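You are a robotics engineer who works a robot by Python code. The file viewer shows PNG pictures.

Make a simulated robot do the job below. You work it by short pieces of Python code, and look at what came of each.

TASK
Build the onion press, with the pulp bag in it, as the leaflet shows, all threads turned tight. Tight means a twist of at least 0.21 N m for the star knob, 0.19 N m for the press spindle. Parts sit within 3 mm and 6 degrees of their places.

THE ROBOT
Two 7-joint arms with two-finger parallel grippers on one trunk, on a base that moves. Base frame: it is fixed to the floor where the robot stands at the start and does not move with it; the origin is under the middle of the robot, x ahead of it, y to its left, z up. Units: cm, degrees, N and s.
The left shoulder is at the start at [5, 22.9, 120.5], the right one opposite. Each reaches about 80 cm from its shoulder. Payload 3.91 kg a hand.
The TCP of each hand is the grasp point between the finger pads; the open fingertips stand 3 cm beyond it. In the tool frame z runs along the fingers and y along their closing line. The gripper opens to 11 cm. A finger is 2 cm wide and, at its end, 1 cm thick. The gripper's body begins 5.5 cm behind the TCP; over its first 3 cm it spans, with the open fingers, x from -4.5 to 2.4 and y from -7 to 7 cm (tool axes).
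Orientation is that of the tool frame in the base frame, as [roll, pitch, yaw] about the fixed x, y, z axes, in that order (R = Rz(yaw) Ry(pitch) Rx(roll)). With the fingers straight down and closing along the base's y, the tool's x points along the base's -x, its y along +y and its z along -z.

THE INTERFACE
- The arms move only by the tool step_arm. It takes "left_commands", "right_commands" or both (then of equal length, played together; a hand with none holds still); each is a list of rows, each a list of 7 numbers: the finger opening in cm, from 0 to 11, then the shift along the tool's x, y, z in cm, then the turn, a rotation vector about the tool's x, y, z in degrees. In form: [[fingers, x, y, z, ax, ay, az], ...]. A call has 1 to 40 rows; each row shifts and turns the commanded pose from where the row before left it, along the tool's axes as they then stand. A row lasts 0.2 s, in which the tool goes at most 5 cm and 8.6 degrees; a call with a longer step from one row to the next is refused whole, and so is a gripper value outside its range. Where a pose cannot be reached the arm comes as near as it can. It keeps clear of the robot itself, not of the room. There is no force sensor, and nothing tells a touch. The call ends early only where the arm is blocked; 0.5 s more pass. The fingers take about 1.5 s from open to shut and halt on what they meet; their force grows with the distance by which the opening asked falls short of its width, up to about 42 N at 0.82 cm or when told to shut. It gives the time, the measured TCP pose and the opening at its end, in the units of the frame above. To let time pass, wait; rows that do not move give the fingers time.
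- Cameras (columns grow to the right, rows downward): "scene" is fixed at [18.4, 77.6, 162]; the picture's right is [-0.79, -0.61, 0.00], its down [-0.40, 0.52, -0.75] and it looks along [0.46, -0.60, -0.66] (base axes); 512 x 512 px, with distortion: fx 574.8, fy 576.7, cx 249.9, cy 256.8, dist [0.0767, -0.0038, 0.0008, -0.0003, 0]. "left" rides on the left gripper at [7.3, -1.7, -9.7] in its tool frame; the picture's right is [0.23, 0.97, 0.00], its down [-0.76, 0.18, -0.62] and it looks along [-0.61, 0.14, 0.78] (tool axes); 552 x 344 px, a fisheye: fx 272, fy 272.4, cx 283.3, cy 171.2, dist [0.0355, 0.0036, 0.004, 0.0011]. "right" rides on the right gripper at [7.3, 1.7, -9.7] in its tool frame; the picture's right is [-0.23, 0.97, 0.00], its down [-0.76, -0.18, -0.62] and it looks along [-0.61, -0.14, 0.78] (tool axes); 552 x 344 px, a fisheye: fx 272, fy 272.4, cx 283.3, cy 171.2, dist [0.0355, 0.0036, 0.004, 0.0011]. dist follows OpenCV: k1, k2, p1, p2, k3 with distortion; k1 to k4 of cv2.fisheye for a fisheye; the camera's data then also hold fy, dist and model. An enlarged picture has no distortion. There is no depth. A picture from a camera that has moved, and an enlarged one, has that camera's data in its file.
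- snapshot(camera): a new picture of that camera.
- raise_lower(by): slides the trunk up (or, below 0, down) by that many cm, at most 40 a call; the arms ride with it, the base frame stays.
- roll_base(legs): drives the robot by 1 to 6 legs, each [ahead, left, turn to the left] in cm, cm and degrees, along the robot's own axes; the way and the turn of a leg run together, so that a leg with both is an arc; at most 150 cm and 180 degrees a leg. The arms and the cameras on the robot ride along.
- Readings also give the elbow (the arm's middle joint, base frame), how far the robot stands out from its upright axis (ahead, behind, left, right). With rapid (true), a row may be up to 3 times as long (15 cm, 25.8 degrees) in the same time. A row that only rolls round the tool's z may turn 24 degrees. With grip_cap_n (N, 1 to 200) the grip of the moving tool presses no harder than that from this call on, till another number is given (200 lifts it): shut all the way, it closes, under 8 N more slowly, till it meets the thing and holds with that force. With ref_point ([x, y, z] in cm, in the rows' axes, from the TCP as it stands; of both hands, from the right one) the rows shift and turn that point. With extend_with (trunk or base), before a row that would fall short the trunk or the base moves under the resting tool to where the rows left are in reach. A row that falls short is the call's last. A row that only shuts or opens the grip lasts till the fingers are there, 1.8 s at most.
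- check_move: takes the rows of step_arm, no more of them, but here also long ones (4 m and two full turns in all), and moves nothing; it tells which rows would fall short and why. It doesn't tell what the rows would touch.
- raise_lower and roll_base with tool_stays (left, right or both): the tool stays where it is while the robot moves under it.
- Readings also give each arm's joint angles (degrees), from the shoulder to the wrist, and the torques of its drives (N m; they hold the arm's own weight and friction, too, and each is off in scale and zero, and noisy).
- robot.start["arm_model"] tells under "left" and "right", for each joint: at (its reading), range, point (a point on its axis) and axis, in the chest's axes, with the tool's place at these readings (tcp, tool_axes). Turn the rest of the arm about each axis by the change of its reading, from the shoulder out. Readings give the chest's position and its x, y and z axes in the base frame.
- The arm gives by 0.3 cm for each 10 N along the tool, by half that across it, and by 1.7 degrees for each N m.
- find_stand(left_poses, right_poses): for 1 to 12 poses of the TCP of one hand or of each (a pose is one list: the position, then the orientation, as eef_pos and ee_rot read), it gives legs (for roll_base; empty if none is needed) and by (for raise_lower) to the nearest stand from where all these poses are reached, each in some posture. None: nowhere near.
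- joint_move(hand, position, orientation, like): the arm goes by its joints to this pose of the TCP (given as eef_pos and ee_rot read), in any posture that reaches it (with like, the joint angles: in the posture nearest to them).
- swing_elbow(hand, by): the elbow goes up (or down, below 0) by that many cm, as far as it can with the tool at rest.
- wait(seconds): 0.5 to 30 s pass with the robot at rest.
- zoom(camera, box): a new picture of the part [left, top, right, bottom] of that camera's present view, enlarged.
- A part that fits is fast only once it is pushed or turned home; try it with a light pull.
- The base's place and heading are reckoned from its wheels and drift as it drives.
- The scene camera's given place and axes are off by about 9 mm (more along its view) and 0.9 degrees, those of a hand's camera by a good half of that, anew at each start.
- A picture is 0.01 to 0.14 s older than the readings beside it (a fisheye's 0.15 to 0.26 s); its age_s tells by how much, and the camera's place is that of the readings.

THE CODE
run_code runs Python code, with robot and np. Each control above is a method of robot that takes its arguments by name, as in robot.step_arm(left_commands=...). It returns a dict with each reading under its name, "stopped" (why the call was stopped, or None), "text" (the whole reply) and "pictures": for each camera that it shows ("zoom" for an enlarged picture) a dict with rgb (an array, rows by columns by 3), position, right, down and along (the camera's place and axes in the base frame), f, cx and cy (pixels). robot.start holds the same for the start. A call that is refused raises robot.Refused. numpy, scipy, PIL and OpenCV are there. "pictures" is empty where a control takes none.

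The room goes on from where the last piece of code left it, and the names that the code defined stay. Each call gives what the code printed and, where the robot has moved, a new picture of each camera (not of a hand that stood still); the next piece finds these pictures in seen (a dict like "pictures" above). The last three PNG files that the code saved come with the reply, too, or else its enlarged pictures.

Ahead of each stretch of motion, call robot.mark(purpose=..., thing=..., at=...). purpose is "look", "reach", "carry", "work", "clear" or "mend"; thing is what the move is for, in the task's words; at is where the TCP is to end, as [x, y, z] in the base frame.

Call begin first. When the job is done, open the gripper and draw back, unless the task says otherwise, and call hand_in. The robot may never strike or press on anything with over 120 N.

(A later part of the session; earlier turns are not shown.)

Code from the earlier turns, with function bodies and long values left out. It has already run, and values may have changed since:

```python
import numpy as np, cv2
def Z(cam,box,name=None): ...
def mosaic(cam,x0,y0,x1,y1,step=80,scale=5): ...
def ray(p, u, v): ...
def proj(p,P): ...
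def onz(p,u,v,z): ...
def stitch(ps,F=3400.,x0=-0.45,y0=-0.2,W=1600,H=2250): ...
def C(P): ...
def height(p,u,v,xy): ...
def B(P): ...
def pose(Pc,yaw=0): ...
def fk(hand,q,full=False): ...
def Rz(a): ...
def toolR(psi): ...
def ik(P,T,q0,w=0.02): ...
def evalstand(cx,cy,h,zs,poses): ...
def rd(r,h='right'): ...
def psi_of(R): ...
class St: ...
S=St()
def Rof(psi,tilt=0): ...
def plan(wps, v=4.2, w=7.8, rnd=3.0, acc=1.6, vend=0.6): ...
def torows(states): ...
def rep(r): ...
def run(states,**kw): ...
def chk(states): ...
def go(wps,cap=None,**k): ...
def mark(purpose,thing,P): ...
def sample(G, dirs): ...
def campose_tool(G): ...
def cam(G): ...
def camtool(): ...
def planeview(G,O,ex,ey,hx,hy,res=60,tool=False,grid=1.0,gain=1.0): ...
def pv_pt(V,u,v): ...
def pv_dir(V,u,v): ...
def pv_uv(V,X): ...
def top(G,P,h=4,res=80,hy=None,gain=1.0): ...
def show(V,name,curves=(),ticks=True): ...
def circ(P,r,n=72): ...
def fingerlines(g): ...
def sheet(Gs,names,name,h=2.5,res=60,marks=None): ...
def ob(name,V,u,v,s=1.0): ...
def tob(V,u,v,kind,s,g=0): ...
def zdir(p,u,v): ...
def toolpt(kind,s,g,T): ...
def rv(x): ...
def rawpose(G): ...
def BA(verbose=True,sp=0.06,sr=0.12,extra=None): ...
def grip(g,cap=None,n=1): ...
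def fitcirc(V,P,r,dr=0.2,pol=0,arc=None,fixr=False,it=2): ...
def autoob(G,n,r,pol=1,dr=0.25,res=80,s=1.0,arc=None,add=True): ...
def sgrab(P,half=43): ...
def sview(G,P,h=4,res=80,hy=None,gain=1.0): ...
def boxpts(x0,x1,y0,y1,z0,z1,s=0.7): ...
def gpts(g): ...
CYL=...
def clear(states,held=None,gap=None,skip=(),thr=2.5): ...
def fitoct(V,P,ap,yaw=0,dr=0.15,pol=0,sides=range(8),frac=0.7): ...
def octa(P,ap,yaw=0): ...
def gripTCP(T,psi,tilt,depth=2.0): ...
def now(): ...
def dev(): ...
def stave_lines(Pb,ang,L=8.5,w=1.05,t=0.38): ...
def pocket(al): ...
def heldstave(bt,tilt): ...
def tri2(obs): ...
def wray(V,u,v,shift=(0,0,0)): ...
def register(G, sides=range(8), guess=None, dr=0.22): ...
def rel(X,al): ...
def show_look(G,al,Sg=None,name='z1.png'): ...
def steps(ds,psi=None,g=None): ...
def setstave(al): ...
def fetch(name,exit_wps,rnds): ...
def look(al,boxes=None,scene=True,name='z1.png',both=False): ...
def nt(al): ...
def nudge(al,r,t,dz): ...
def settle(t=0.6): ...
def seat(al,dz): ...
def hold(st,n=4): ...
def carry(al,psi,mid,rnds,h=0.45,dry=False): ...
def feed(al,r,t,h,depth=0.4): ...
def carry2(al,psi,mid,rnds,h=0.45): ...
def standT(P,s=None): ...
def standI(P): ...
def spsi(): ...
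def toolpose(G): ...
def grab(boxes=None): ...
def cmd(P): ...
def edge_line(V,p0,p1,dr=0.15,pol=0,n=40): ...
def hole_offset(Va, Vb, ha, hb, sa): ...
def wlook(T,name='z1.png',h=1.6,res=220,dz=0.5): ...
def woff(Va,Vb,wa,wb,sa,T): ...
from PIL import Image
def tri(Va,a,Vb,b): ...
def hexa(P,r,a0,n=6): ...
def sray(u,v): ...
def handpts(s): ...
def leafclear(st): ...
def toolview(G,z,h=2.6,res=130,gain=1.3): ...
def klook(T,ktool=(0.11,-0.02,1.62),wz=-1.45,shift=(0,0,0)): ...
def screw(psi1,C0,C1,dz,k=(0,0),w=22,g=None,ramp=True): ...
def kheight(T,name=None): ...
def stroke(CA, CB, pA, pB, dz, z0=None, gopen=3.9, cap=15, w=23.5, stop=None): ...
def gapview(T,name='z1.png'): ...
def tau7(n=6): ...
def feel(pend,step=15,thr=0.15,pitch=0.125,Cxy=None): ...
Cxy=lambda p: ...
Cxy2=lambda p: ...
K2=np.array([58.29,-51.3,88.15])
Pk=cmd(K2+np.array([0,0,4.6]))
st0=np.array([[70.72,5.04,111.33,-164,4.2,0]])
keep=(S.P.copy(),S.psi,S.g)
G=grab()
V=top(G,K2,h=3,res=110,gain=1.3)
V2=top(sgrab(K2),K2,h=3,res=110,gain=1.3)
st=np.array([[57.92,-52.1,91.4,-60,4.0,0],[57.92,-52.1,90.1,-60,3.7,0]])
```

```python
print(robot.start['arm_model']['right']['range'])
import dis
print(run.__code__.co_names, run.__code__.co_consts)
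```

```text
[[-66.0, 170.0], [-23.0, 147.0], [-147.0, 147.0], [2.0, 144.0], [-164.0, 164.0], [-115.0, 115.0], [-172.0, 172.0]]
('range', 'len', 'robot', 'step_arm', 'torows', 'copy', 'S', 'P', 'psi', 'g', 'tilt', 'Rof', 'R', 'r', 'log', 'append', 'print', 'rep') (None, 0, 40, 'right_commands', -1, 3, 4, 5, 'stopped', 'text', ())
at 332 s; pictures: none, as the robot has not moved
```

```python
st=np.array([[57.9,-51.88,92.0,-60,4.4,0],[57.92,-51.92,91.2,-60,4.2,0],[57.92,-51.92,90.7,-60,4.2,0]])
run(hold(st,3))
G=grab(); P,R=toolpose(G); print(P)
V=top(G,K2,h=3,res=110,gain=1.3)
show(V,'z1.png',[circ(K2,1.6),circ(K2,0.45)])
V2=sview(sgrab(K2),K2,h=3,res=110,gain=1.3)
show(V2,'z2.png',[circ(K2,1.6),circ(K2,0.45)]+[P+np.array([[1,y,3],[-1,y,3]])@R.T for y in(-2.1,2.1)])
```

```text
t 333.0 cmd [ 57.92 -51.92  90.7 ] -60.0 meas-cmd [-0.11  0.14 -0.3 ] [ 0.3   0.29 -0.2 ] gap 4.16 stop None
   q [86.1, 141.6, -111.1, 108.0, -94.2, 66.9, -115.6] tau [-4.04, 0.13, 5.77, -0.44, -0.24, -0.11, 0.05] chest [ 18.04  -6.32 120.59] elb [ 30.67 -52.03 121.52]
[ 58.29 -51.26  90.53]
at 333 s; pictures: scene, right, z1.png, z2.png
```

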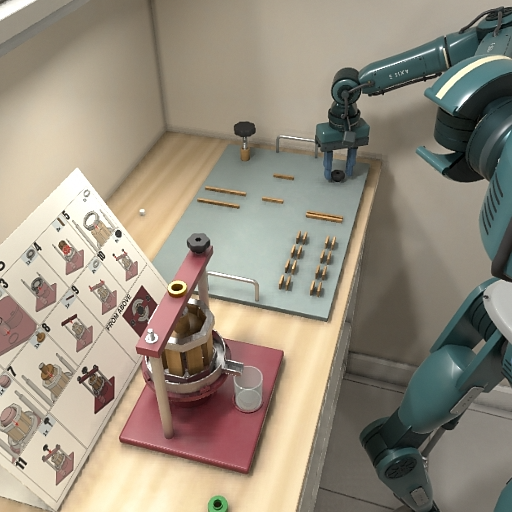

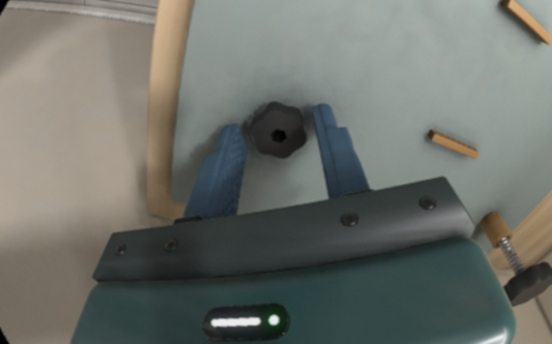

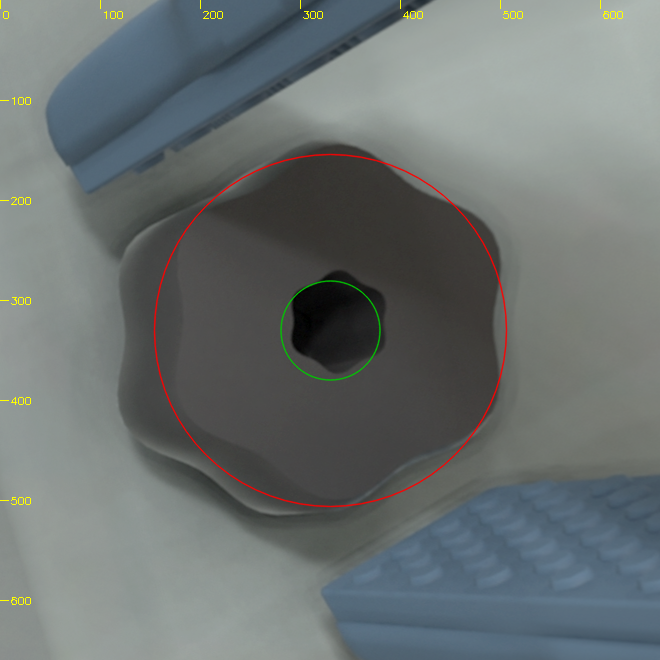

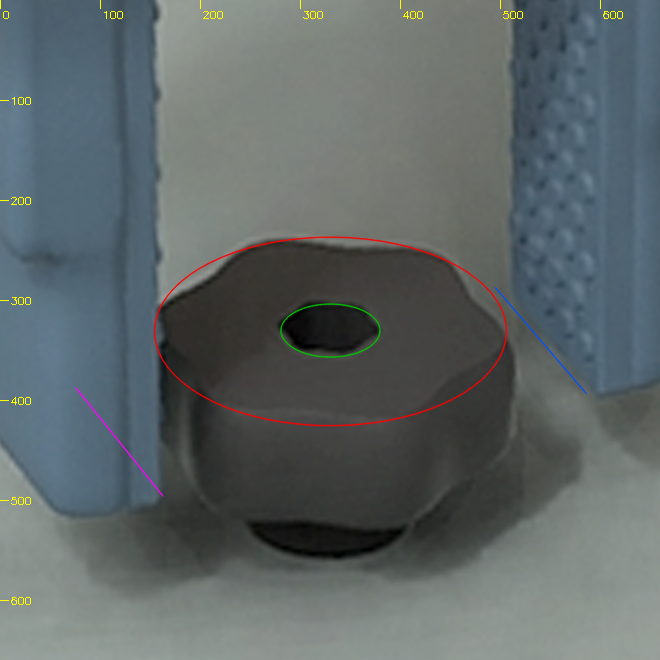

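```python
st=np.array([[57.97,-51.97,90.3,-60,3.7,0],[57.97,-51.97,90.05,-60,3.6,0]])
run(hold(st,1))
grip(0,15)
settle(0.5)
G=grab(); P,R=toolpose(G); print(P)
Q=np.array([P[0],P[1],88.15])
V=top(G,Q,h=2.6,res=130,gain=1.3)
show(V,'z1.png',[circ(Q,1.6),circ(Q,0.45)])
V2=sview(sgrab(K2),K2,h=3,res=110,gain=1.3)
show(V2,'z2.png',[circ(K2,1.6),circ(K2,0.45)]+[P+np.array([[1,y,3],[-1,y,3]])@R.T for y in(-1.42,1.42)])
```

```text
t 334.3 cmd [ 57.97 -51.97  90.05] -60.0 meas-cmd [-0.07  0.29 -0.39] [ 0.35  0.2  -0.  ] gap 3.59 stop None
   q [81.6, 139.9, -111.5, 107.5, -91.6, 62.5, -115.6] tau [-4.08, 0.95, 6.07, -1.18, -0.29, -0.04, 0.07] chest [ 18.01  -6.35 120.22] elb [ 31.71 -51.94 122.98]
t 335.4 cmd [ 57.97 -51.97  90.05] -60.0 meas-cmd [ 0.02  0.06 -0.38] [ 0.35  0.2  -0.  ] gap 2.81 stop None
   q [81.5, 139.9, -111.5, 107.6, -91.6, 62.5, -115.6] tau [-3.94, 1.77, 5.63, -0.42, -0.26, -0.22, -0.04] chest [ 18.01  -6.35 120.23] elb [ 31.59 -51.97 122.77]
t 335.9 cmd [ 57.97 -51.97  90.05] -60.0 meas-cmd [ 0.01  0.06 -0.38] [ 0.26  0.15 -0.  ] gap 2.81 stop None
   q [81.5, 139.9, -111.5, 107.6, -91.6, 62.5, -115.6] tau [-3.77, 1.77, 5.64, -0.73, -0.22, -0.13, -0.01] chest [ 18.01  -6.35 120.23] elb [ 31.18 -51.91 122.72]
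[ 58.44 -51.52  89.82]
at 336 s; pictures: scene, right, z1.png, z2.png
```

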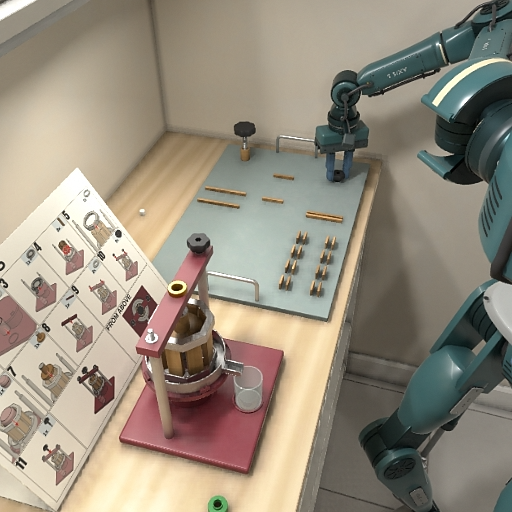

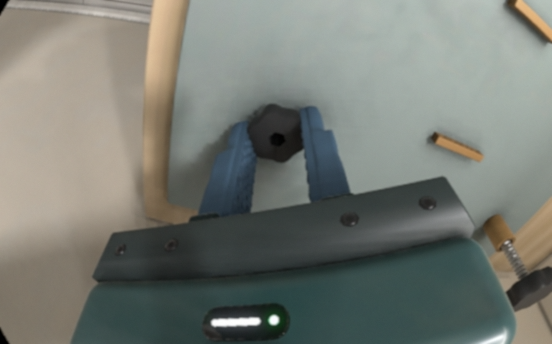

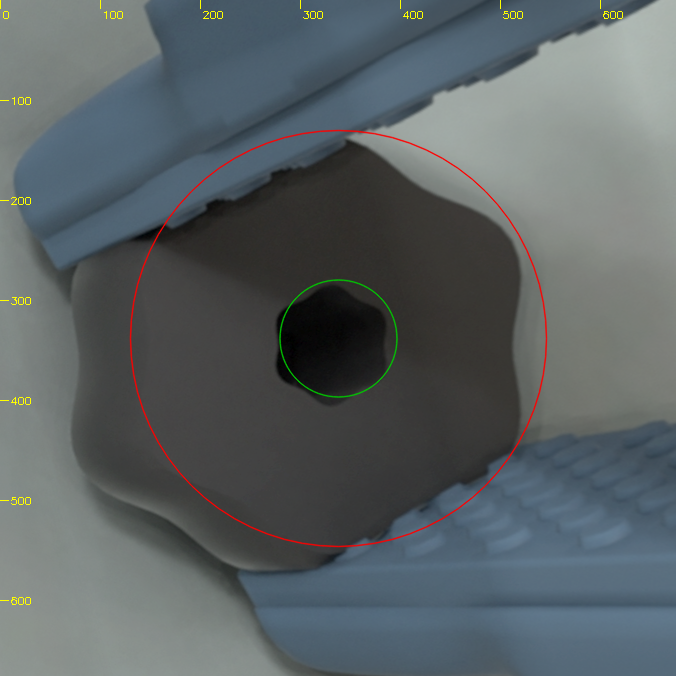

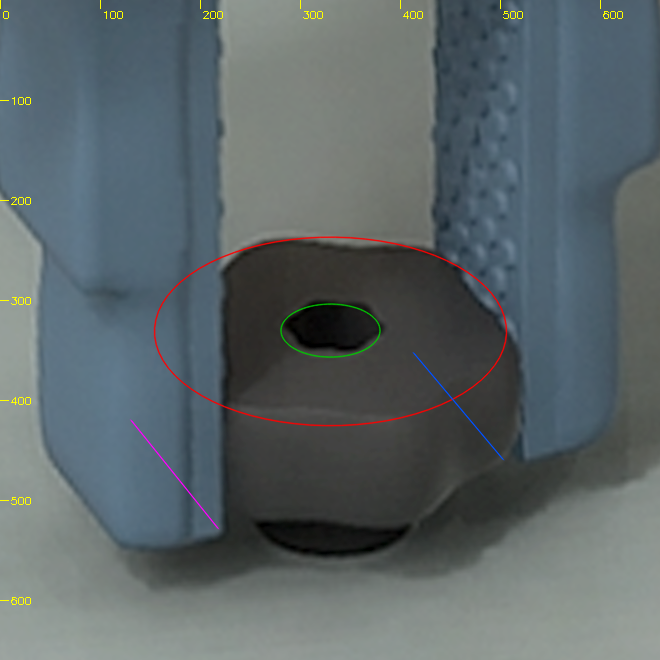

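```python
TL=np.array([70.77,23.02,109.57])
Ph=np.array([70.83,22.83,113.45])
mark('carry','second star knob',np.array([70.8,22.8,112.0]))
st=plan([(np.array([58.5,-50.5,97]),-52,0),(np.array([65,-8,116]),10,0),(np.array([70.83,22.83,116.8]),55,0),(Ph,55,0)],w=8.0,rnd=3.0)
st=hold(st,4)
print(len(st)); print(chk(st)['text']); clear(st,gap=2.85); print(leafclear([np.r_[s[:4],2.85,0] for s in st]))
print(np.round(st[-12:],2))
run(st)
G,Vw,Vs,Kt=klook(TL,ktool=(0.12,0,1.5))
```

```text
28
28 rows: every row is in reach
every row is in reach
clear {'studL': (1.37, 28.0)}
(np.float64(18.3), 27)
[[ 67.21   3.67 116.3   27.03   0.     0.  ]
 [ 67.97   7.71 116.41  32.93   0.     0.  ]
 [ 68.74  11.75 116.51  38.83   0.     0.  ]
 [ 69.5   15.8  116.62  44.74   0.     0.  ]
 [ 70.26  19.84 116.72  50.64   0.     0.  ]
 [ 70.75  22.42 115.72  54.41   0.     0.  ]
 [ 70.83  22.83 114.04  55.     0.     0.  ]
 [ 70.83  22.83 113.45  55.     0.     0.  ]
 [ 70.83  22.83 113.45  55.     0.     0.  ]
 [ 70.83  22.83 113.45  55.     0.     0.  ]
 [ 70.83  22.83 113.45  55.     0.     0.  ]
 [ 70.83  22.83 113.45  55.     0.     0.  ]]
t 341.6 cmd [ 70.83  22.83 113.45] 55.0 meas-cmd [ 0.36  0.03 -0.07] [-0. -0.  0.] gap 2.81 stop None
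   q [101.6, 8.7, -88.0, 45.5, -84.4, 100.6, -159.8] tau [14.11, 0.75, 4.63, -0.94, -0.21, -0.14, 0.0] chest [ 18.14  -6.28 120.51] elb [ 61.91  -4.98 126.89]
tool-T [0.18 0.47 3.92] knob top-T [0.11 0.37 2.42]
at 342 s; pictures: scene, right, z1.png
```

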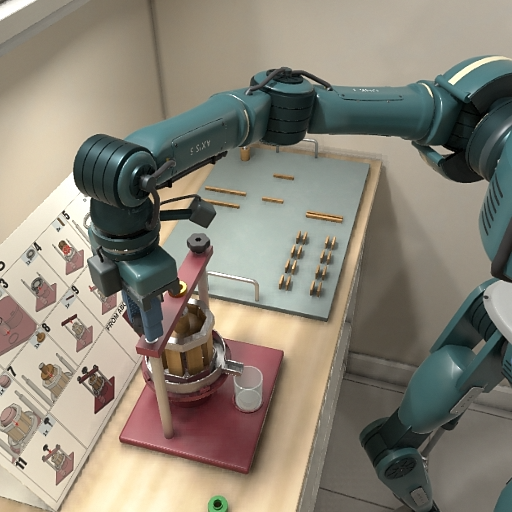

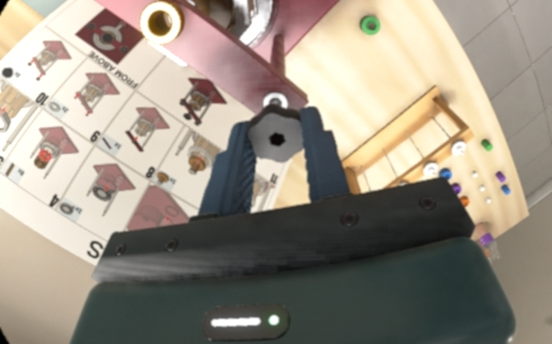

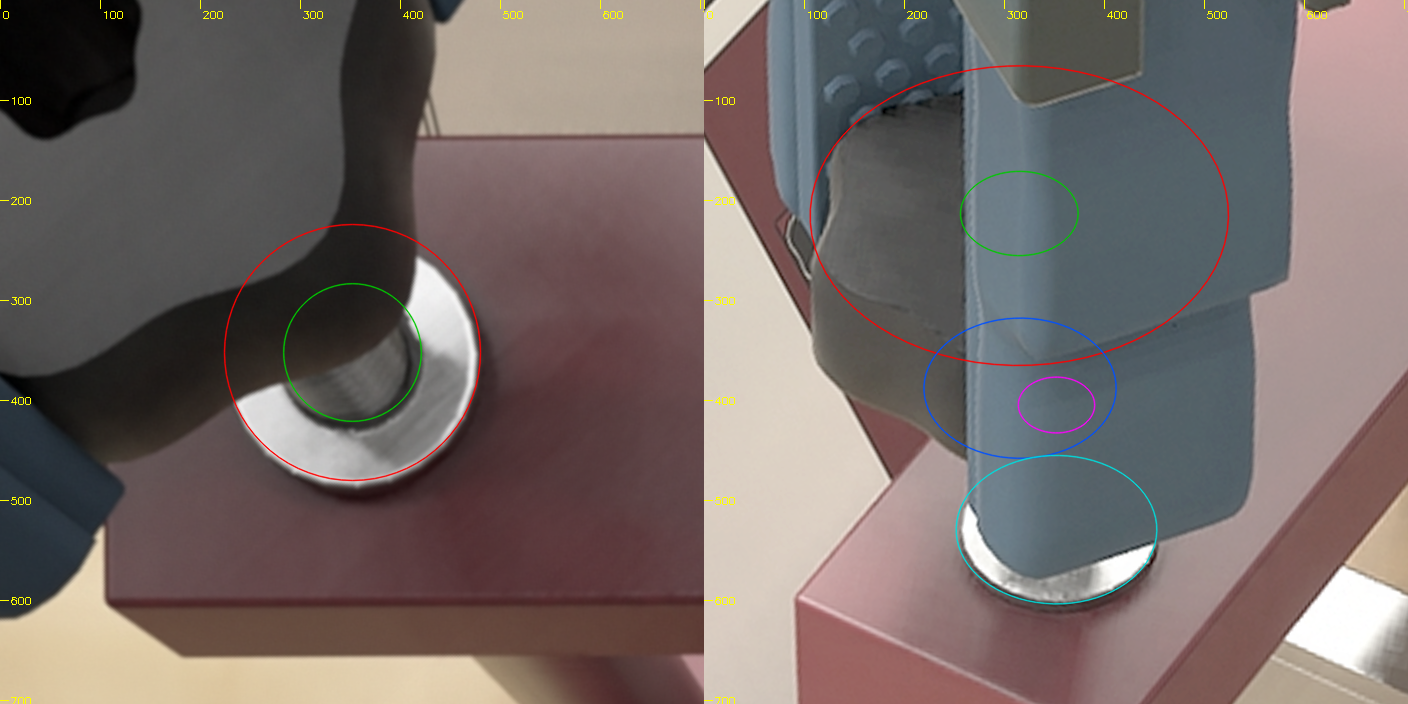

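```python
def star(Kt,R,dz=0):
    a=np.linspace(0,2*np.pi,121); r=1.485+0.115*np.cos(6*a)
    return Kt+np.c_[r*np.cos(a),r*np.sin(a),0*a+dz]@R.T
P,R=toolpose(G)
sh=np.array([0.05,-0.02,0])
Q=TL+np.array([0,0,1.2]); Vs=sview(sgrab(Q),Q,h=3,res=150,gain=1.5)
show(Vs,'z1.png',[star(Kt+sh,R),star(Kt+sh,R,1.2),circ(TL-np.array([0,0,1.45]),0.8)]+[P+sh+np.array([[0.97,y,0],[0.97,y,3],[-0.97,y,3],[-0.97,y,0]])@R.T for y in(-1.41,1.41)])
Vk=top(G,Kt,h=2.2,res=160,gain=1.3); show(Vk,'z2.png',[star(Kt,R),circ(Kt,0.45)])
```

```text
at 342 s; pictures: z1.png, z2.png
```

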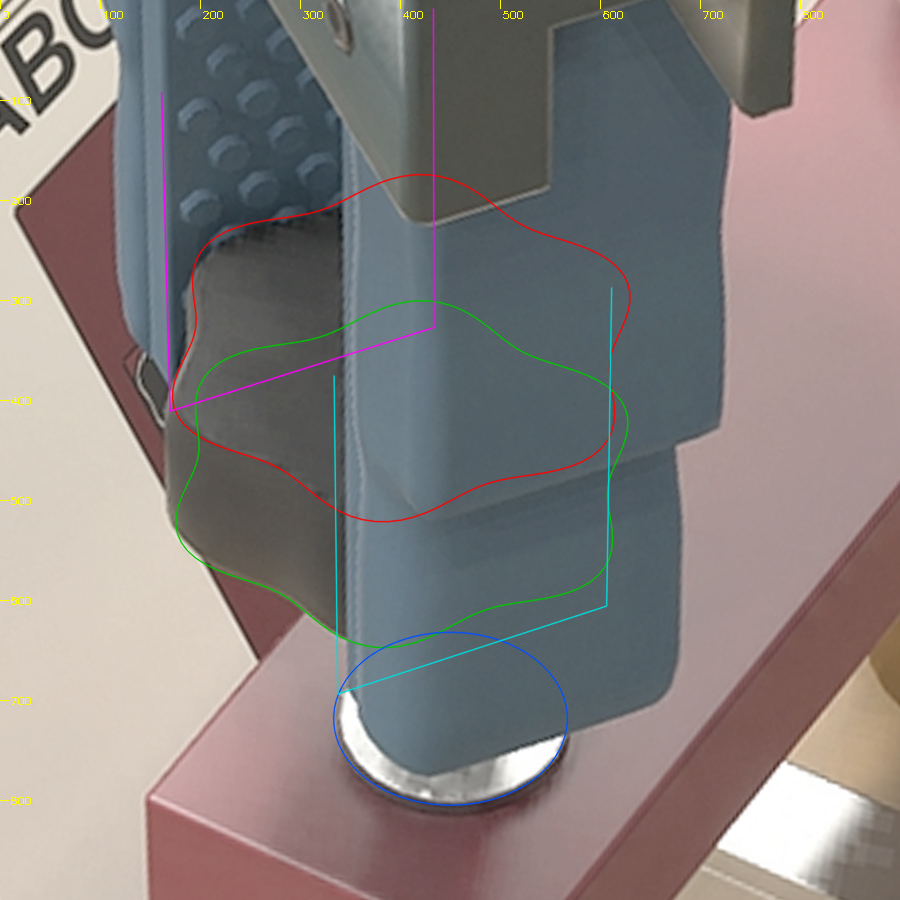

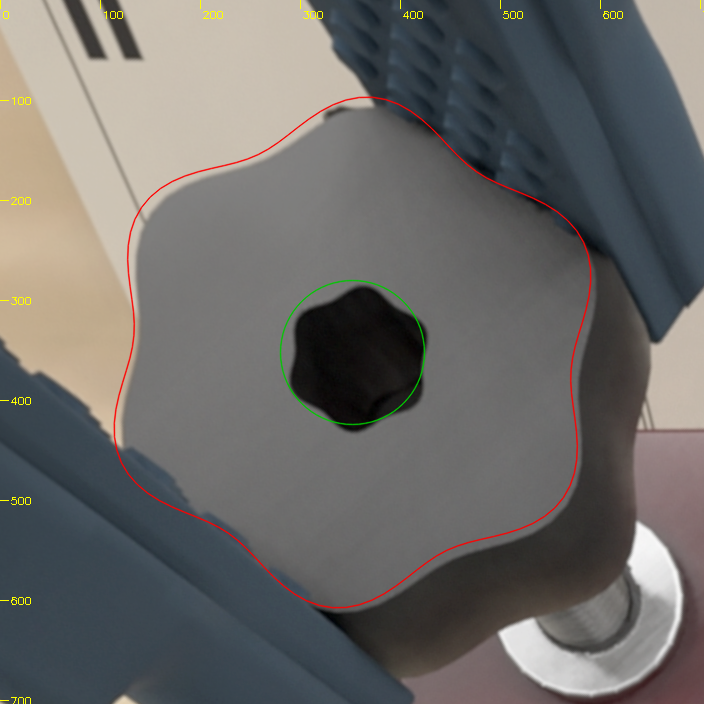

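```python
st=np.array([[70.74,22.63,113.35,55,0,0],[70.71,22.56,113.2,55,0,0]])
run(hold(st,3))
def klook2(T,ktool,wz=-1.45):
    G=grab(); P,R=toolpose(G); W=T+np.array([0,0,wz])
    Kt=P+R@np.array(ktool); print('tool-T',P-T,'knob top-T',Kt-T)
    Vw=top(G,W,h=2.2,res=160)
    Q=T+np.array([0,0,0.8]); Vs=sview(sgrab(Q),Q,h=2.75,res=128,gain=1.5)
    show(Vw,'a.png',[circ(W,0.8),circ(W,0.43)])
    show(Vs,'b.png',[star(Kt,R),star(Kt,R,1.2),circ(W,0.8)])
    a=Image.open('a.png'); b=Image.open('b.png')
    im=Image.new('RGB',(a.width+b.width,max(a.height,b.height))); im.paste(a,(0,0)); im.paste(b,(a.width,0)); im.save('z1.png')
    import os; os.remove('a.png'); os.remove('b.png')
    return G,Vw,Vs,Kt
G,Vw,Vs,Kt=klook2(TL,(0.16,0,1.53))
```

```text
t 342.7 cmd [ 70.71  22.56 113.2 ] 55.0 meas-cmd [0.31 0.15 0.04] [-0. -0.  0.] gap 2.81 stop None
   q [101.4, 9.7, -87.9, 47.5, -84.3, 100.5, -158.7] tau [14.23, -0.16, 4.88, -1.62, -0.23, -0.1, -0.04] chest [ 18.14  -6.28 120.51] elb [ 61.99  -5.61 126.28]
tool-T [-0.12  0.14  3.78] knob top-T [-0.21  0.01  2.25]
at 343 s; pictures: scene, right, z1.png
```

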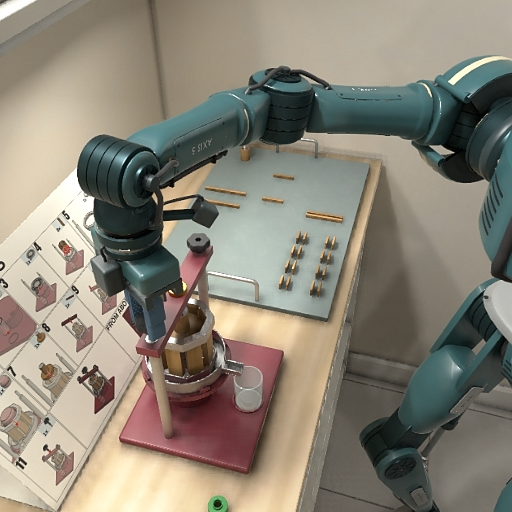

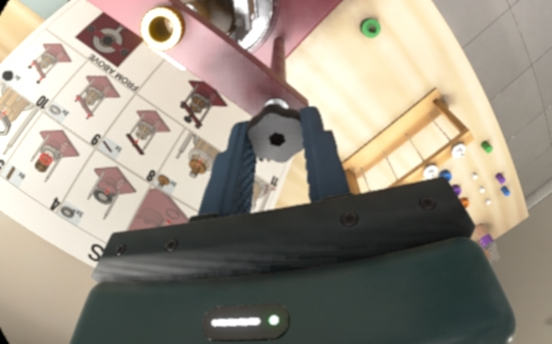

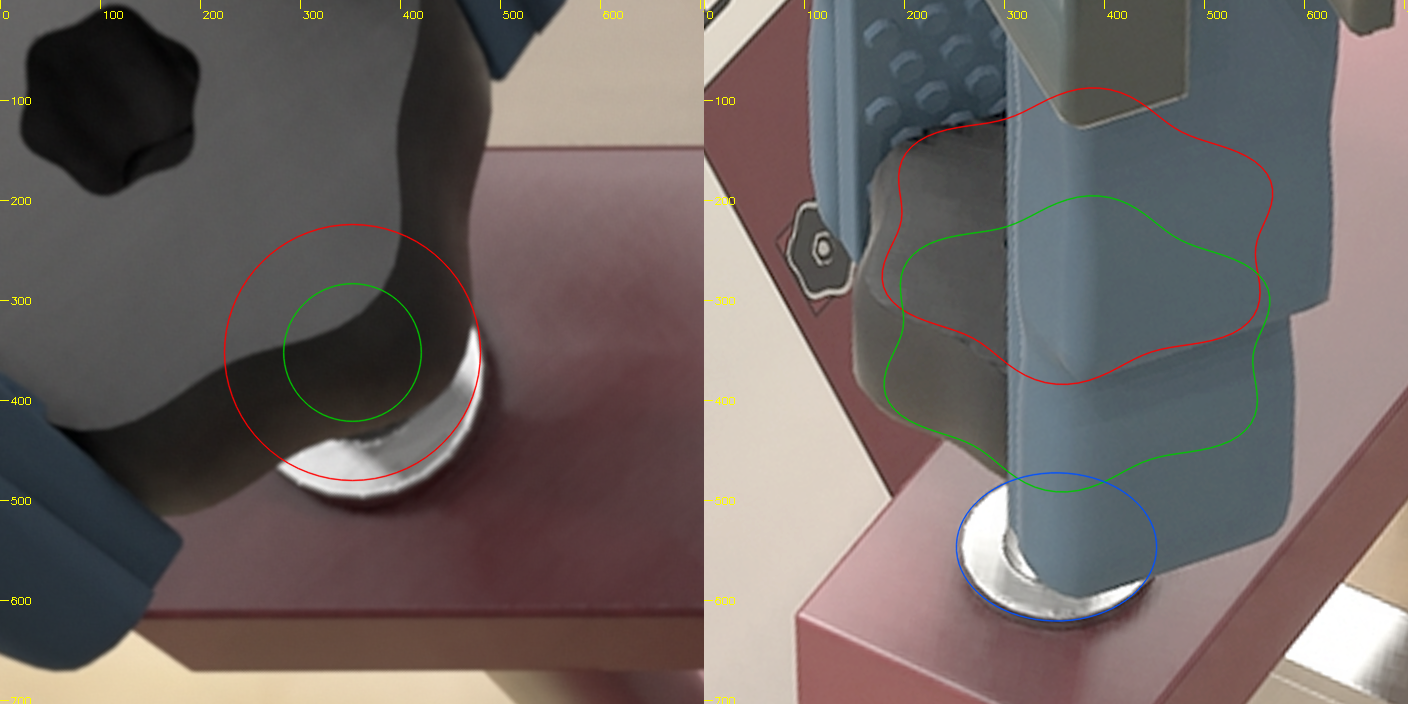

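```python
st=np.array([[70.72,22.53,112.98,55,0,0],[70.72,22.52,112.72,55,0,0],[70.72,22.52,112.45,55,0,0]])
run(hold(st,2))
G,Vw,Vs,Kt=klook2(TL,(0.16,0,1.53))
```

```text
t 343.8 cmd [ 70.72  22.52 112.45] 55.0 meas-cmd [0.29 0.28 0.08] [-0.  -0.  -0.1] gap 2.81 stop None
   q [100.7, 10.0, -88.2, 48.3, -84.6, 99.7, -158.4] tau [13.83, 0.47, 5.02, -0.93, -0.16, -0.22, -0.07] chest [ 18.15  -6.29 120.52] elb [ 62.45  -5.61 125.94]
tool-T [-0.04  0.32  2.94] knob top-T [-0.13  0.19  1.41]
at 344 s; pictures: scene, right, z1.png
```

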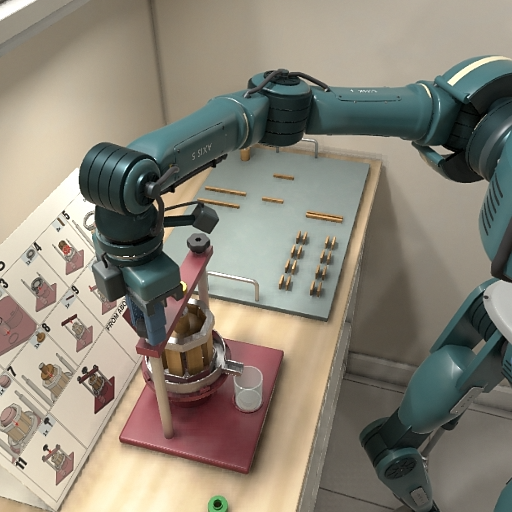

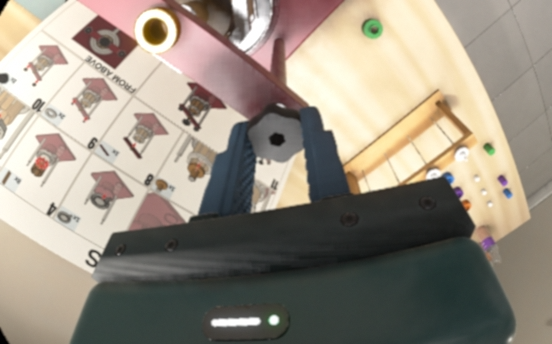

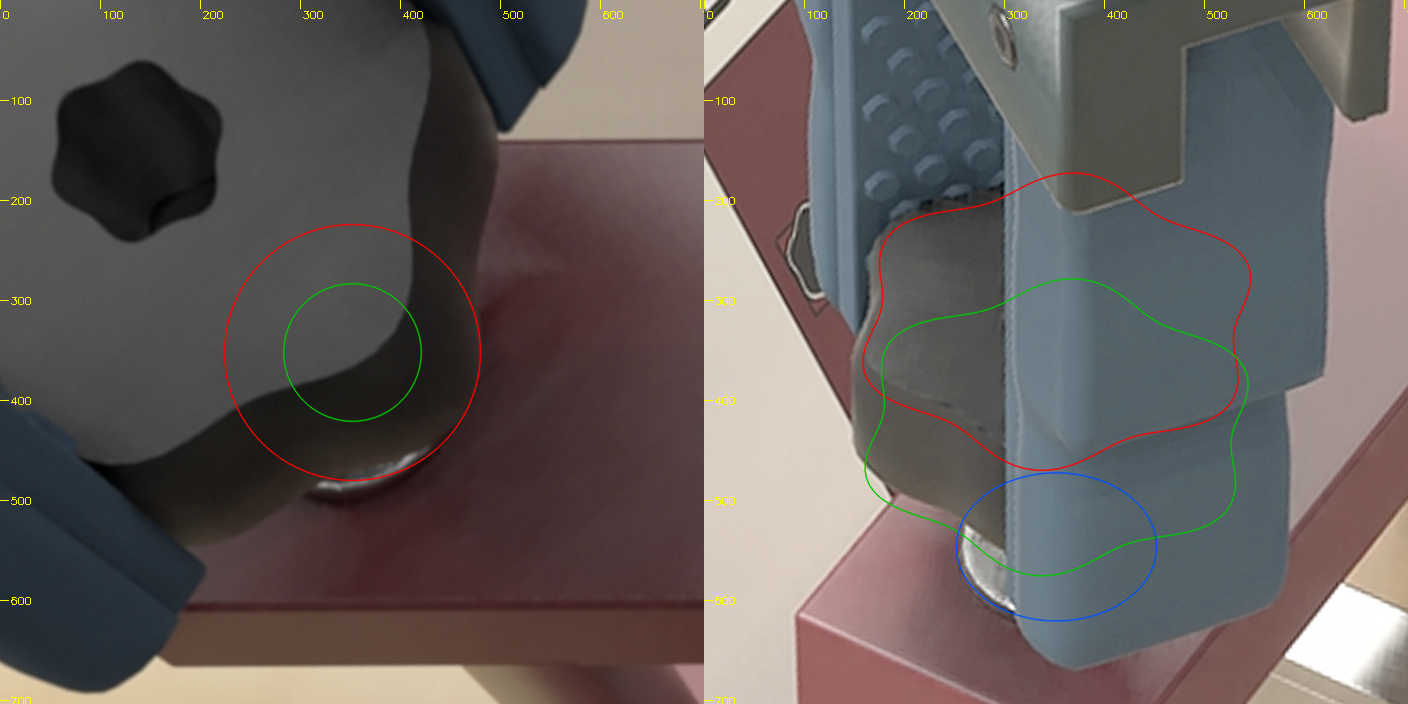

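```python
st=np.array([[70.73,22.54,112.15,55,0,0],[70.73,22.55,111.85,55,0,0]])
run(hold(st,2))
G,Vw,Vs,Kt=klook2(TL,(0.16,0,1.53))
```

```text
t 344.7 cmd [ 70.73  22.55 111.85] 55.0 meas-cmd [0.34 0.13 0.19] [-0.  -0.  -0.1] gap 2.81 stop None
   q [100.3, 10.2, -88.2, 48.6, -84.7, 99.3, -158.2] tau [12.0, -0.95, 4.29, -0.4, 0.28, -0.17, 0.03] chest [ 18.15  -6.3  120.52] elb [ 62.    -5.55 125.97]
tool-T [0.11 0.15 2.52] knob top-T [0.03 0.02 0.99]
at 345 s; pictures: scene, right, z1.png
```

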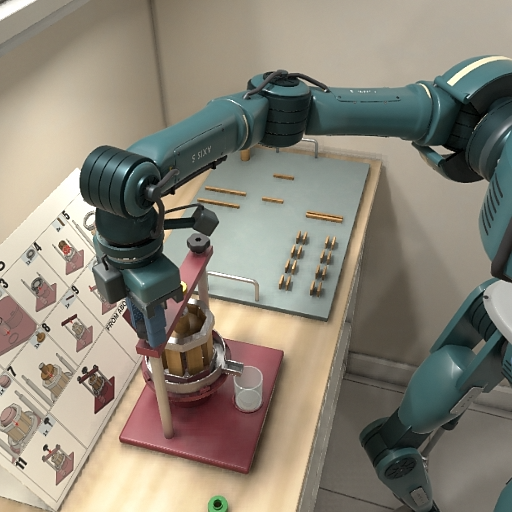

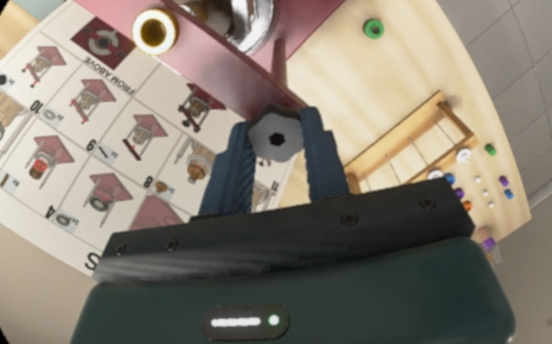

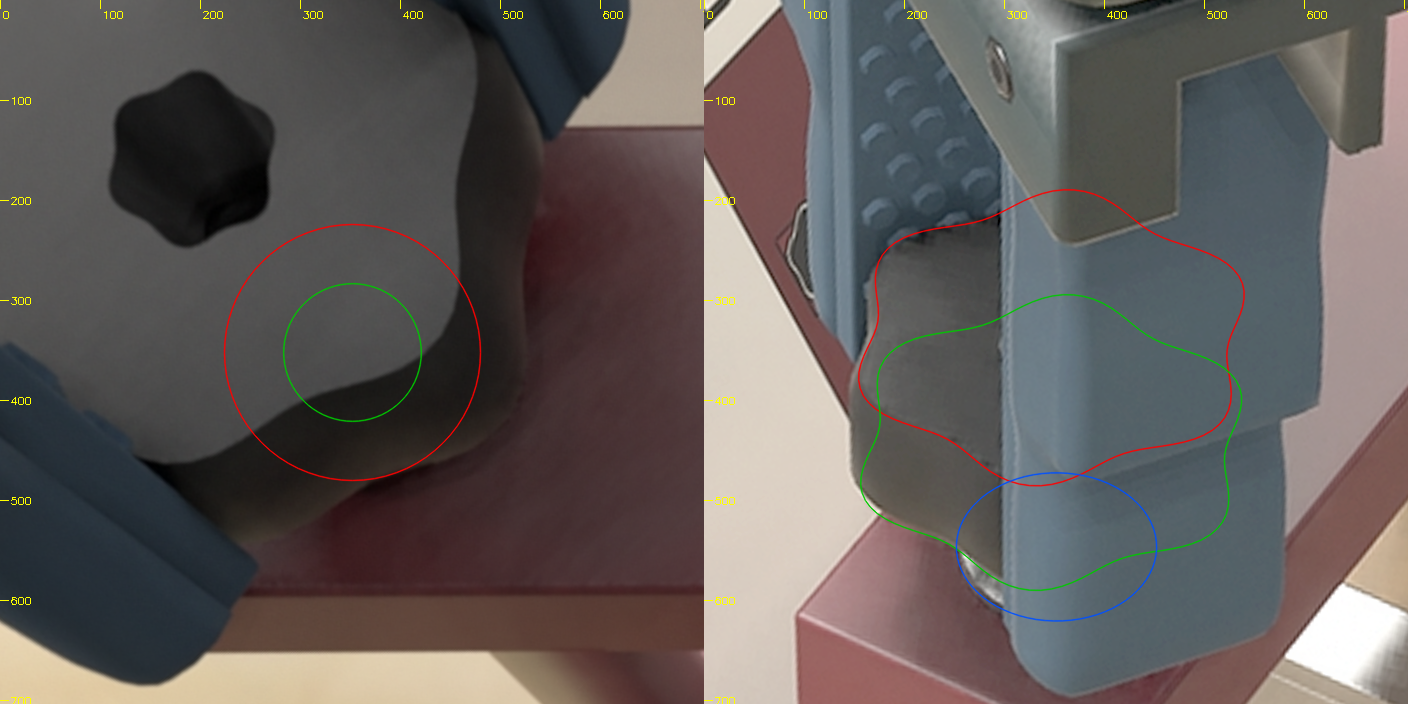

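```python
mark('work','second star knob',np.array([70.72,22.62,111.35]))
st=screw(-245,(70.64,22.42),(70.72,22.6),-0.12,k=(0.16,0),w=22)
run(hold(st,1))
print(kheight(TL,'z1.png'))
```

```text
t 348.2 cmd [ 70.65  22.75 111.73] -245.0 meas-cmd [ 0.2  -0.1   0.26] [ 0.35 -0.28 -0.1 ] gap 2.81 stop None
   q [103.3, 10.6, -96.3, 49.9, -77.8, 95.2, 142.0] tau [11.68, -1.16, 4.38, -0.94, 0.32, -0.64, 0.02] chest [ 18.1   -6.39 120.72] elb [ 61.8   -5.93 127.46]
(np.float64(0.871), array([-0.02, -0.01]), np.int64(5659))
at 348 s; pictures: scene, right, z1.png
```

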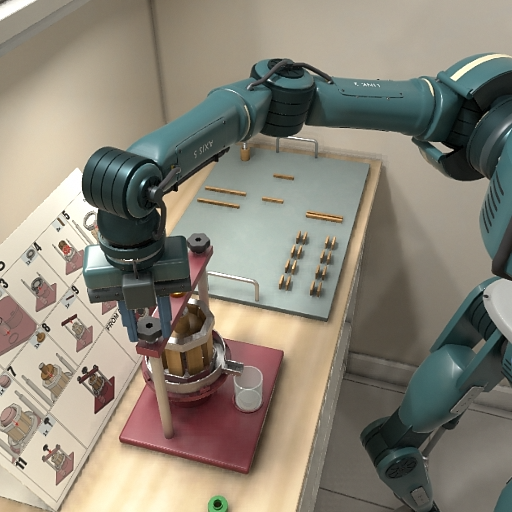

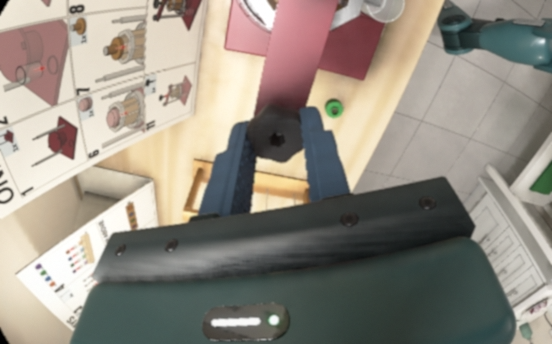

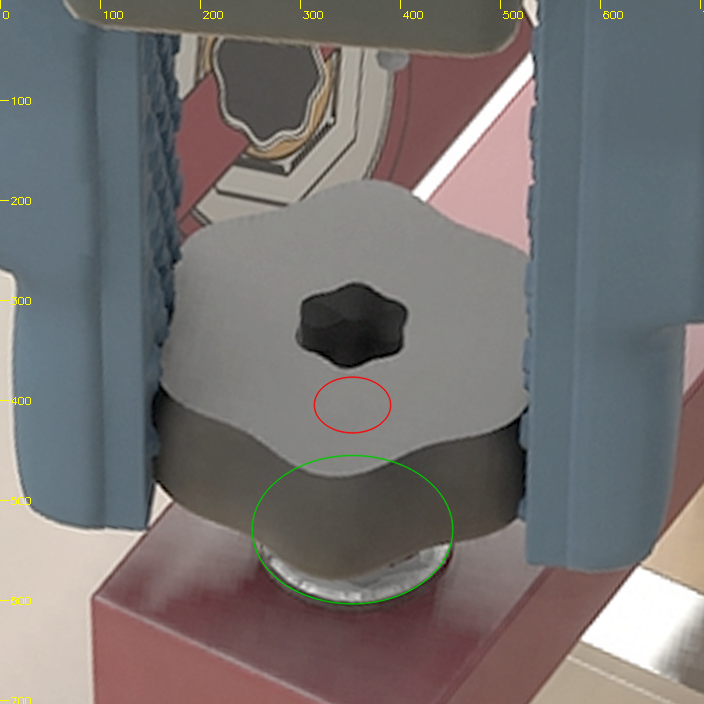

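```python
CA=(70.66,22.52); CB=(70.69,22.56)
for i in range(3):
    st=stroke(CA,CB,55,-245,-0.105,z0=111.72 if i==0 else None)
    run(st,grip_cap_n=15)
    h=kheight(TL,'z1.png'); print(h)
    if abs(S.r['right_joint torques'][6])>0.13 or h is None or h[0]<0.62: break
```

```text
t 356.2 cmd [ 70.69  22.56 111.61] -245.0 meas-cmd [ 0.13 -0.09 -0.09] [ 0.31 -0.19 -0.5 ] gap 3.0 stop None
   q [104.2, 10.9, -98.2, 50.5, -75.9, 94.3, 142.4] tau [13.5, 0.05, 4.71, -1.5, 0.28, 0.26, 0.07] chest [ 18.17  -6.33 120.37] elb [ 62.14  -6.29 127.78]
(np.float64(0.732), array([-0., -0.]), np.int64(4596))
t 364.3 cmd [ 70.69  22.56 111.51] -245.0 meas-cmd [ 0.27 -0.02 -0.01] [ 0.36 -0.06 -0.4 ] gap 2.94 stop None
   q [103.7, 11.0, -97.8, 50.6, -76.4, 94.3, 142.4] tau [13.61, -0.76, 5.03, -1.06, 0.36, 0.17, 0.07] chest [ 18.19  -6.36 120.62] elb [ 62.09  -6.12 127.76]
(np.float64(0.65), array([0.01, 0.  ]), np.int64(5317))
t 372.2 cmd [ 70.69  22.56 111.4 ] -245.0 meas-cmd [ 0.28  0.03 -0.22] [-0.01 -0.22 -0.7 ] gap 2.83 stop None
   q [104.1, 10.6, -98.2, 50.0, -76.2, 94.7, 142.3] tau [13.38, -1.74, 5.53, -1.03, 0.54, -0.64, 0.07] chest [ 18.13  -6.32 120.2 ] elb [ 62.03  -5.59 127.17]
(np.float64(0.528), array([0.01, 0.  ]), np.int64(5040))
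at 372 s; pictures: scene, right, z1.png
```

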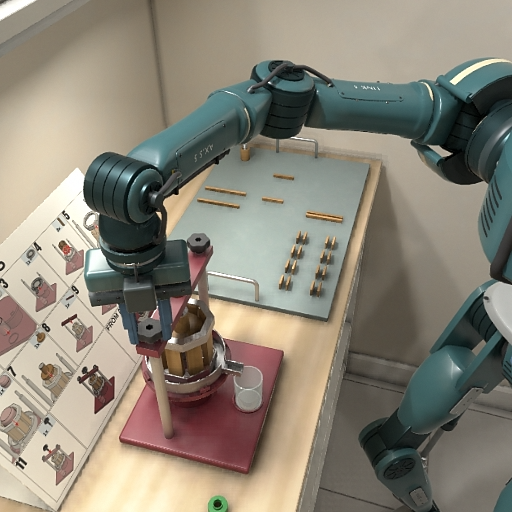

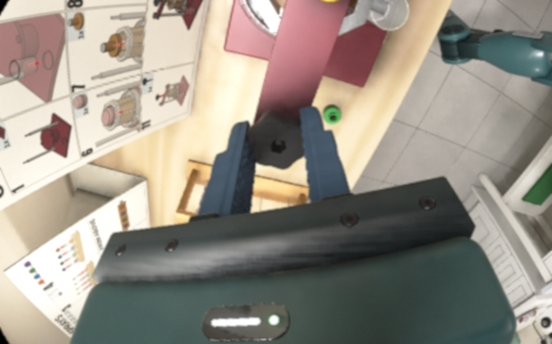

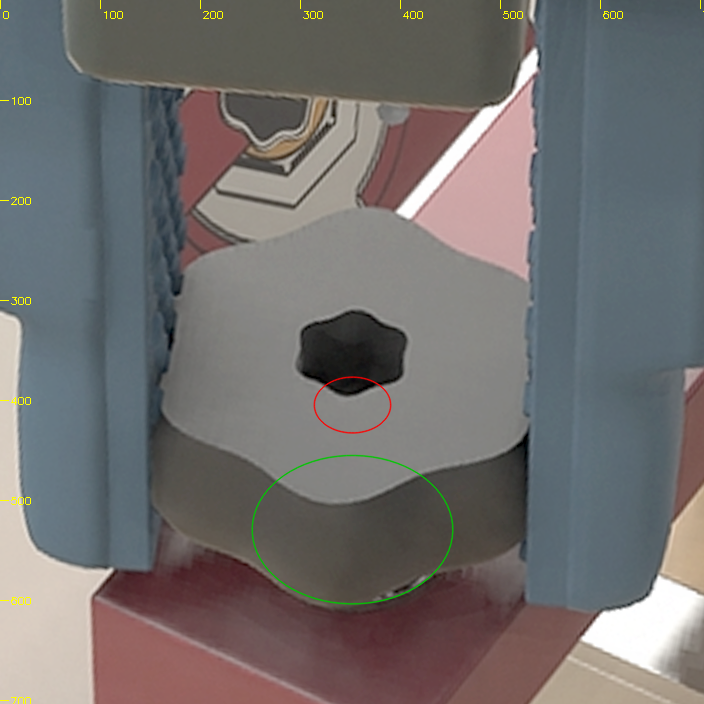

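```python
CA=(70.62,22.5); CB=(70.63,22.54)
Cxy=lambda p: np.array(CA)+(np.array(CB)-np.array(CA))*np.clip((55-p)/300,0,1.1)
st=stroke(CA,CB,55,-245,-0.105,z0=111.55,stop=-85,gopen=4.1)
run(st,grip_cap_n=22)
if abs(S.r['right_joint torques'][6])<0.17:
    print(feel(-265,step=22,thr=0.17,Cxy=Cxy))
if abs(S.r['right_joint torques'][6])<0.37:
    print(feel(-265,step=15,thr=0.36,pitch=0.05,Cxy=Cxy))
print(kheight(TL,'z1.png'))
```

```text
t 378.4 cmd [ 70.62  22.52 111.5 ] -85.0 meas-cmd [ 0.36  0.14 -0.13] [ 0.02 -0.2  -0.1 ] gap 2.81 stop None
   q [100.7, 11.2, -91.1, 50.7, -82.7, 97.2, -17.4] tau [14.48, 0.11, 4.71, -1.44, 0.08, 0.67, 0.02] chest [ 18.15  -6.26 120.71] elb [ 62.26  -6.51 126.31]
t 379.2 cmd [ 70.63  22.52 111.49] -107.0 meas-cmd [ 0.38  0.13 -0.13] [ 0.23 -0.28 -0.3 ] gap 2.81 stop None
   q [100.8, 11.3, -91.5, 50.7, -82.3, 96.9, 4.8] tau [14.38, 0.83, 5.32, -1.0, 0.1, 0.4, 0.09] chest [ 18.14  -6.28 120.71] elb [ 62.72  -6.13 126.42]
t 379.8 cmd [ 70.63  22.52 111.49] -129.0 meas-cmd [ 0.39  0.12 -0.13] [ 0.09 -0.2  -0.3 ] gap 2.81 stop None
   q [101.1, 11.3, -92.0, 50.8, -81.9, 96.7, 26.8] tau [13.98, 0.19, 4.81, -0.43, 0.63, 0.68, 0.09] chest [ 18.16  -6.26 120.71] elb [ 62.56  -6.07 126.47]
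t 380.3 cmd [ 70.63  22.53 111.48] -151.0 meas-cmd [ 0.39  0.11 -0.13] [ 0.01 -0.22  0.2 ] gap 2.81 stop None
   q [101.3, 11.2, -92.5, 50.8, -81.4, 96.5, 48.3] tau [13.48, -0.26, 4.74, -1.1, 0.56, 0.77, 0.16] chest [ 18.16  -6.26 120.71] elb [ 62.55  -5.89 126.42]
t 381.2 cmd [ 70.63  22.53 111.47] -173.0 meas-cmd [ 0.39  0.09 -0.13] [ 0.23 -0.27 -0.2 ] gap 2.81 stop None
   q [101.5, 11.3, -93.1, 50.9, -81.0, 96.1, 70.7] tau [13.23, -0.48, 4.79, -0.53, 0.54, 0.5, 0.23] chest [ 18.15  -6.29 120.71] elb [ 62.46  -6.19 126.72]
True
t 381.7 cmd [ 70.63  22.53 111.47] -188.0 meas-cmd [ 0.39  0.09 -0.13] [ 0.13 -0.52  0.3 ] gap 2.81 stop None
   q [101.7, 11.2, -93.6, 50.9, -80.6, 96.0, 85.2] tau [13.46, -0.62, 5.01, -1.25, 0.67, 0.59, 0.23] chest [ 18.15  -6.29 120.71] elb [ 62.2   -6.28 126.73]
t 382.3 cmd [ 70.63  22.53 111.47] -203.0 meas-cmd [ 0.38  0.08 -0.13] [ 0.29 -0.34  0.4 ] gap 2.81 stop None
   q [101.9, 11.2, -94.0, 50.9, -80.2, 95.9, 99.9] tau [13.65, -0.25, 5.12, -0.49, 0.66, 0.43, 0.32] chest [ 18.16  -6.3  120.71] elb [ 62.2   -6.28 126.73]
t 382.9 cmd [ 70.63  22.54 111.46] -218.0 meas-cmd [ 0.38  0.08 -0.12] [ 0.18 -0.26  0.3 ] gap 2.81 stop None
   q [102.1, 11.2, -94.4, 50.9, -79.8, 95.7, 115.0] tau [13.5, -0.52, 4.67, -1.26, 0.66, 0.48, 0.33] chest [ 18.15  -6.28 120.71] elb [ 62.64  -6.28 126.86]
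t 383.5 cmd [ 70.63  22.54 111.46] -233.0 meas-cmd [ 0.37  0.08 -0.12] [ 0.04 -0.22  0.4 ] gap 2.81 stop None
   q [102.3, 11.0, -94.9, 50.5, -79.3, 95.6, 129.7] tau [13.54, -0.76, 4.81, -0.99, 0.57, 0.16, 0.44] chest [ 18.12  -6.38 120.71] elb [ 62.07  -5.89 126.76]
True
(np.float64(0.524), array([0.01, 0.01]), np.int64(5371))
at 384 s; pictures: scene, right, z1.png
```

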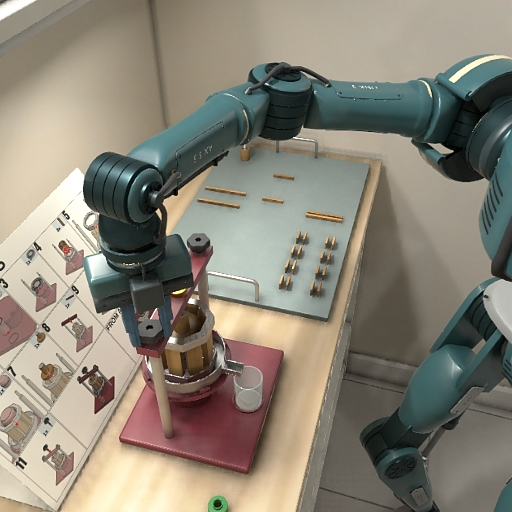

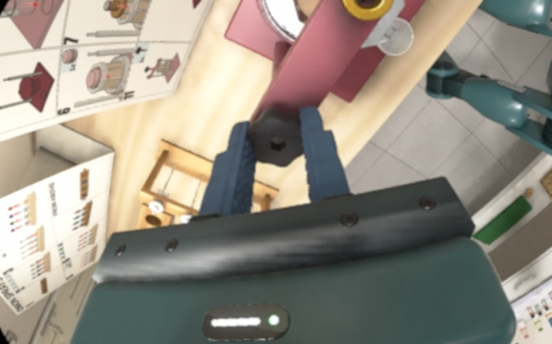

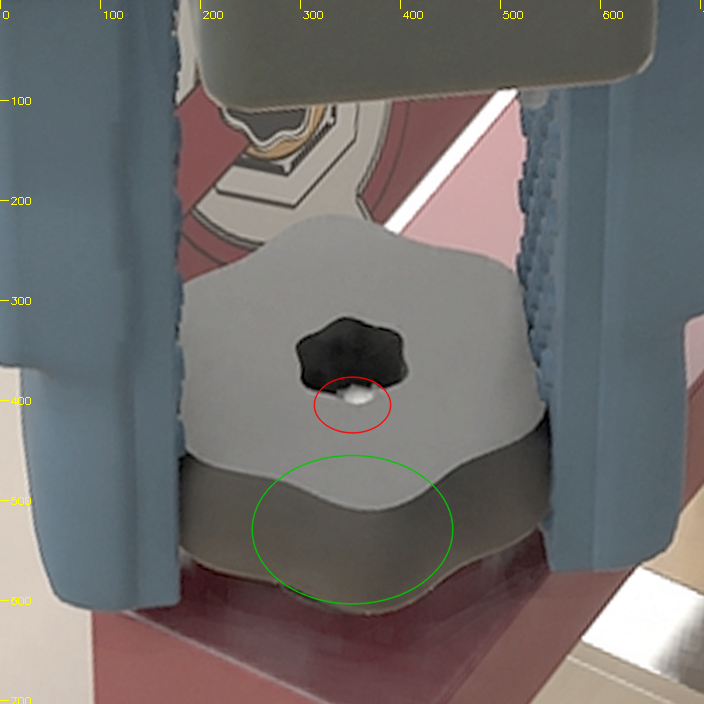

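```python
SP=np.array([82.3,-55,91.0])
Gs=sgrab(SP)
V=sview(Gs,SP,h=7,res=60,gain=1.3)
show(V,'z1.png',[circ(np.array([82.3,-55,86.2]),1.1),circ(np.array([82.3,-55,95]),2.65)])
V2=top(Gs,np.array([82.3,-55,95]),h=4,res=90,gain=1.5); show(V2,'z2.png',[circ(np.array([82.3,-55,95]),2.65)])
```

```text
at 384 s; pictures: z1.png, z2.png
```

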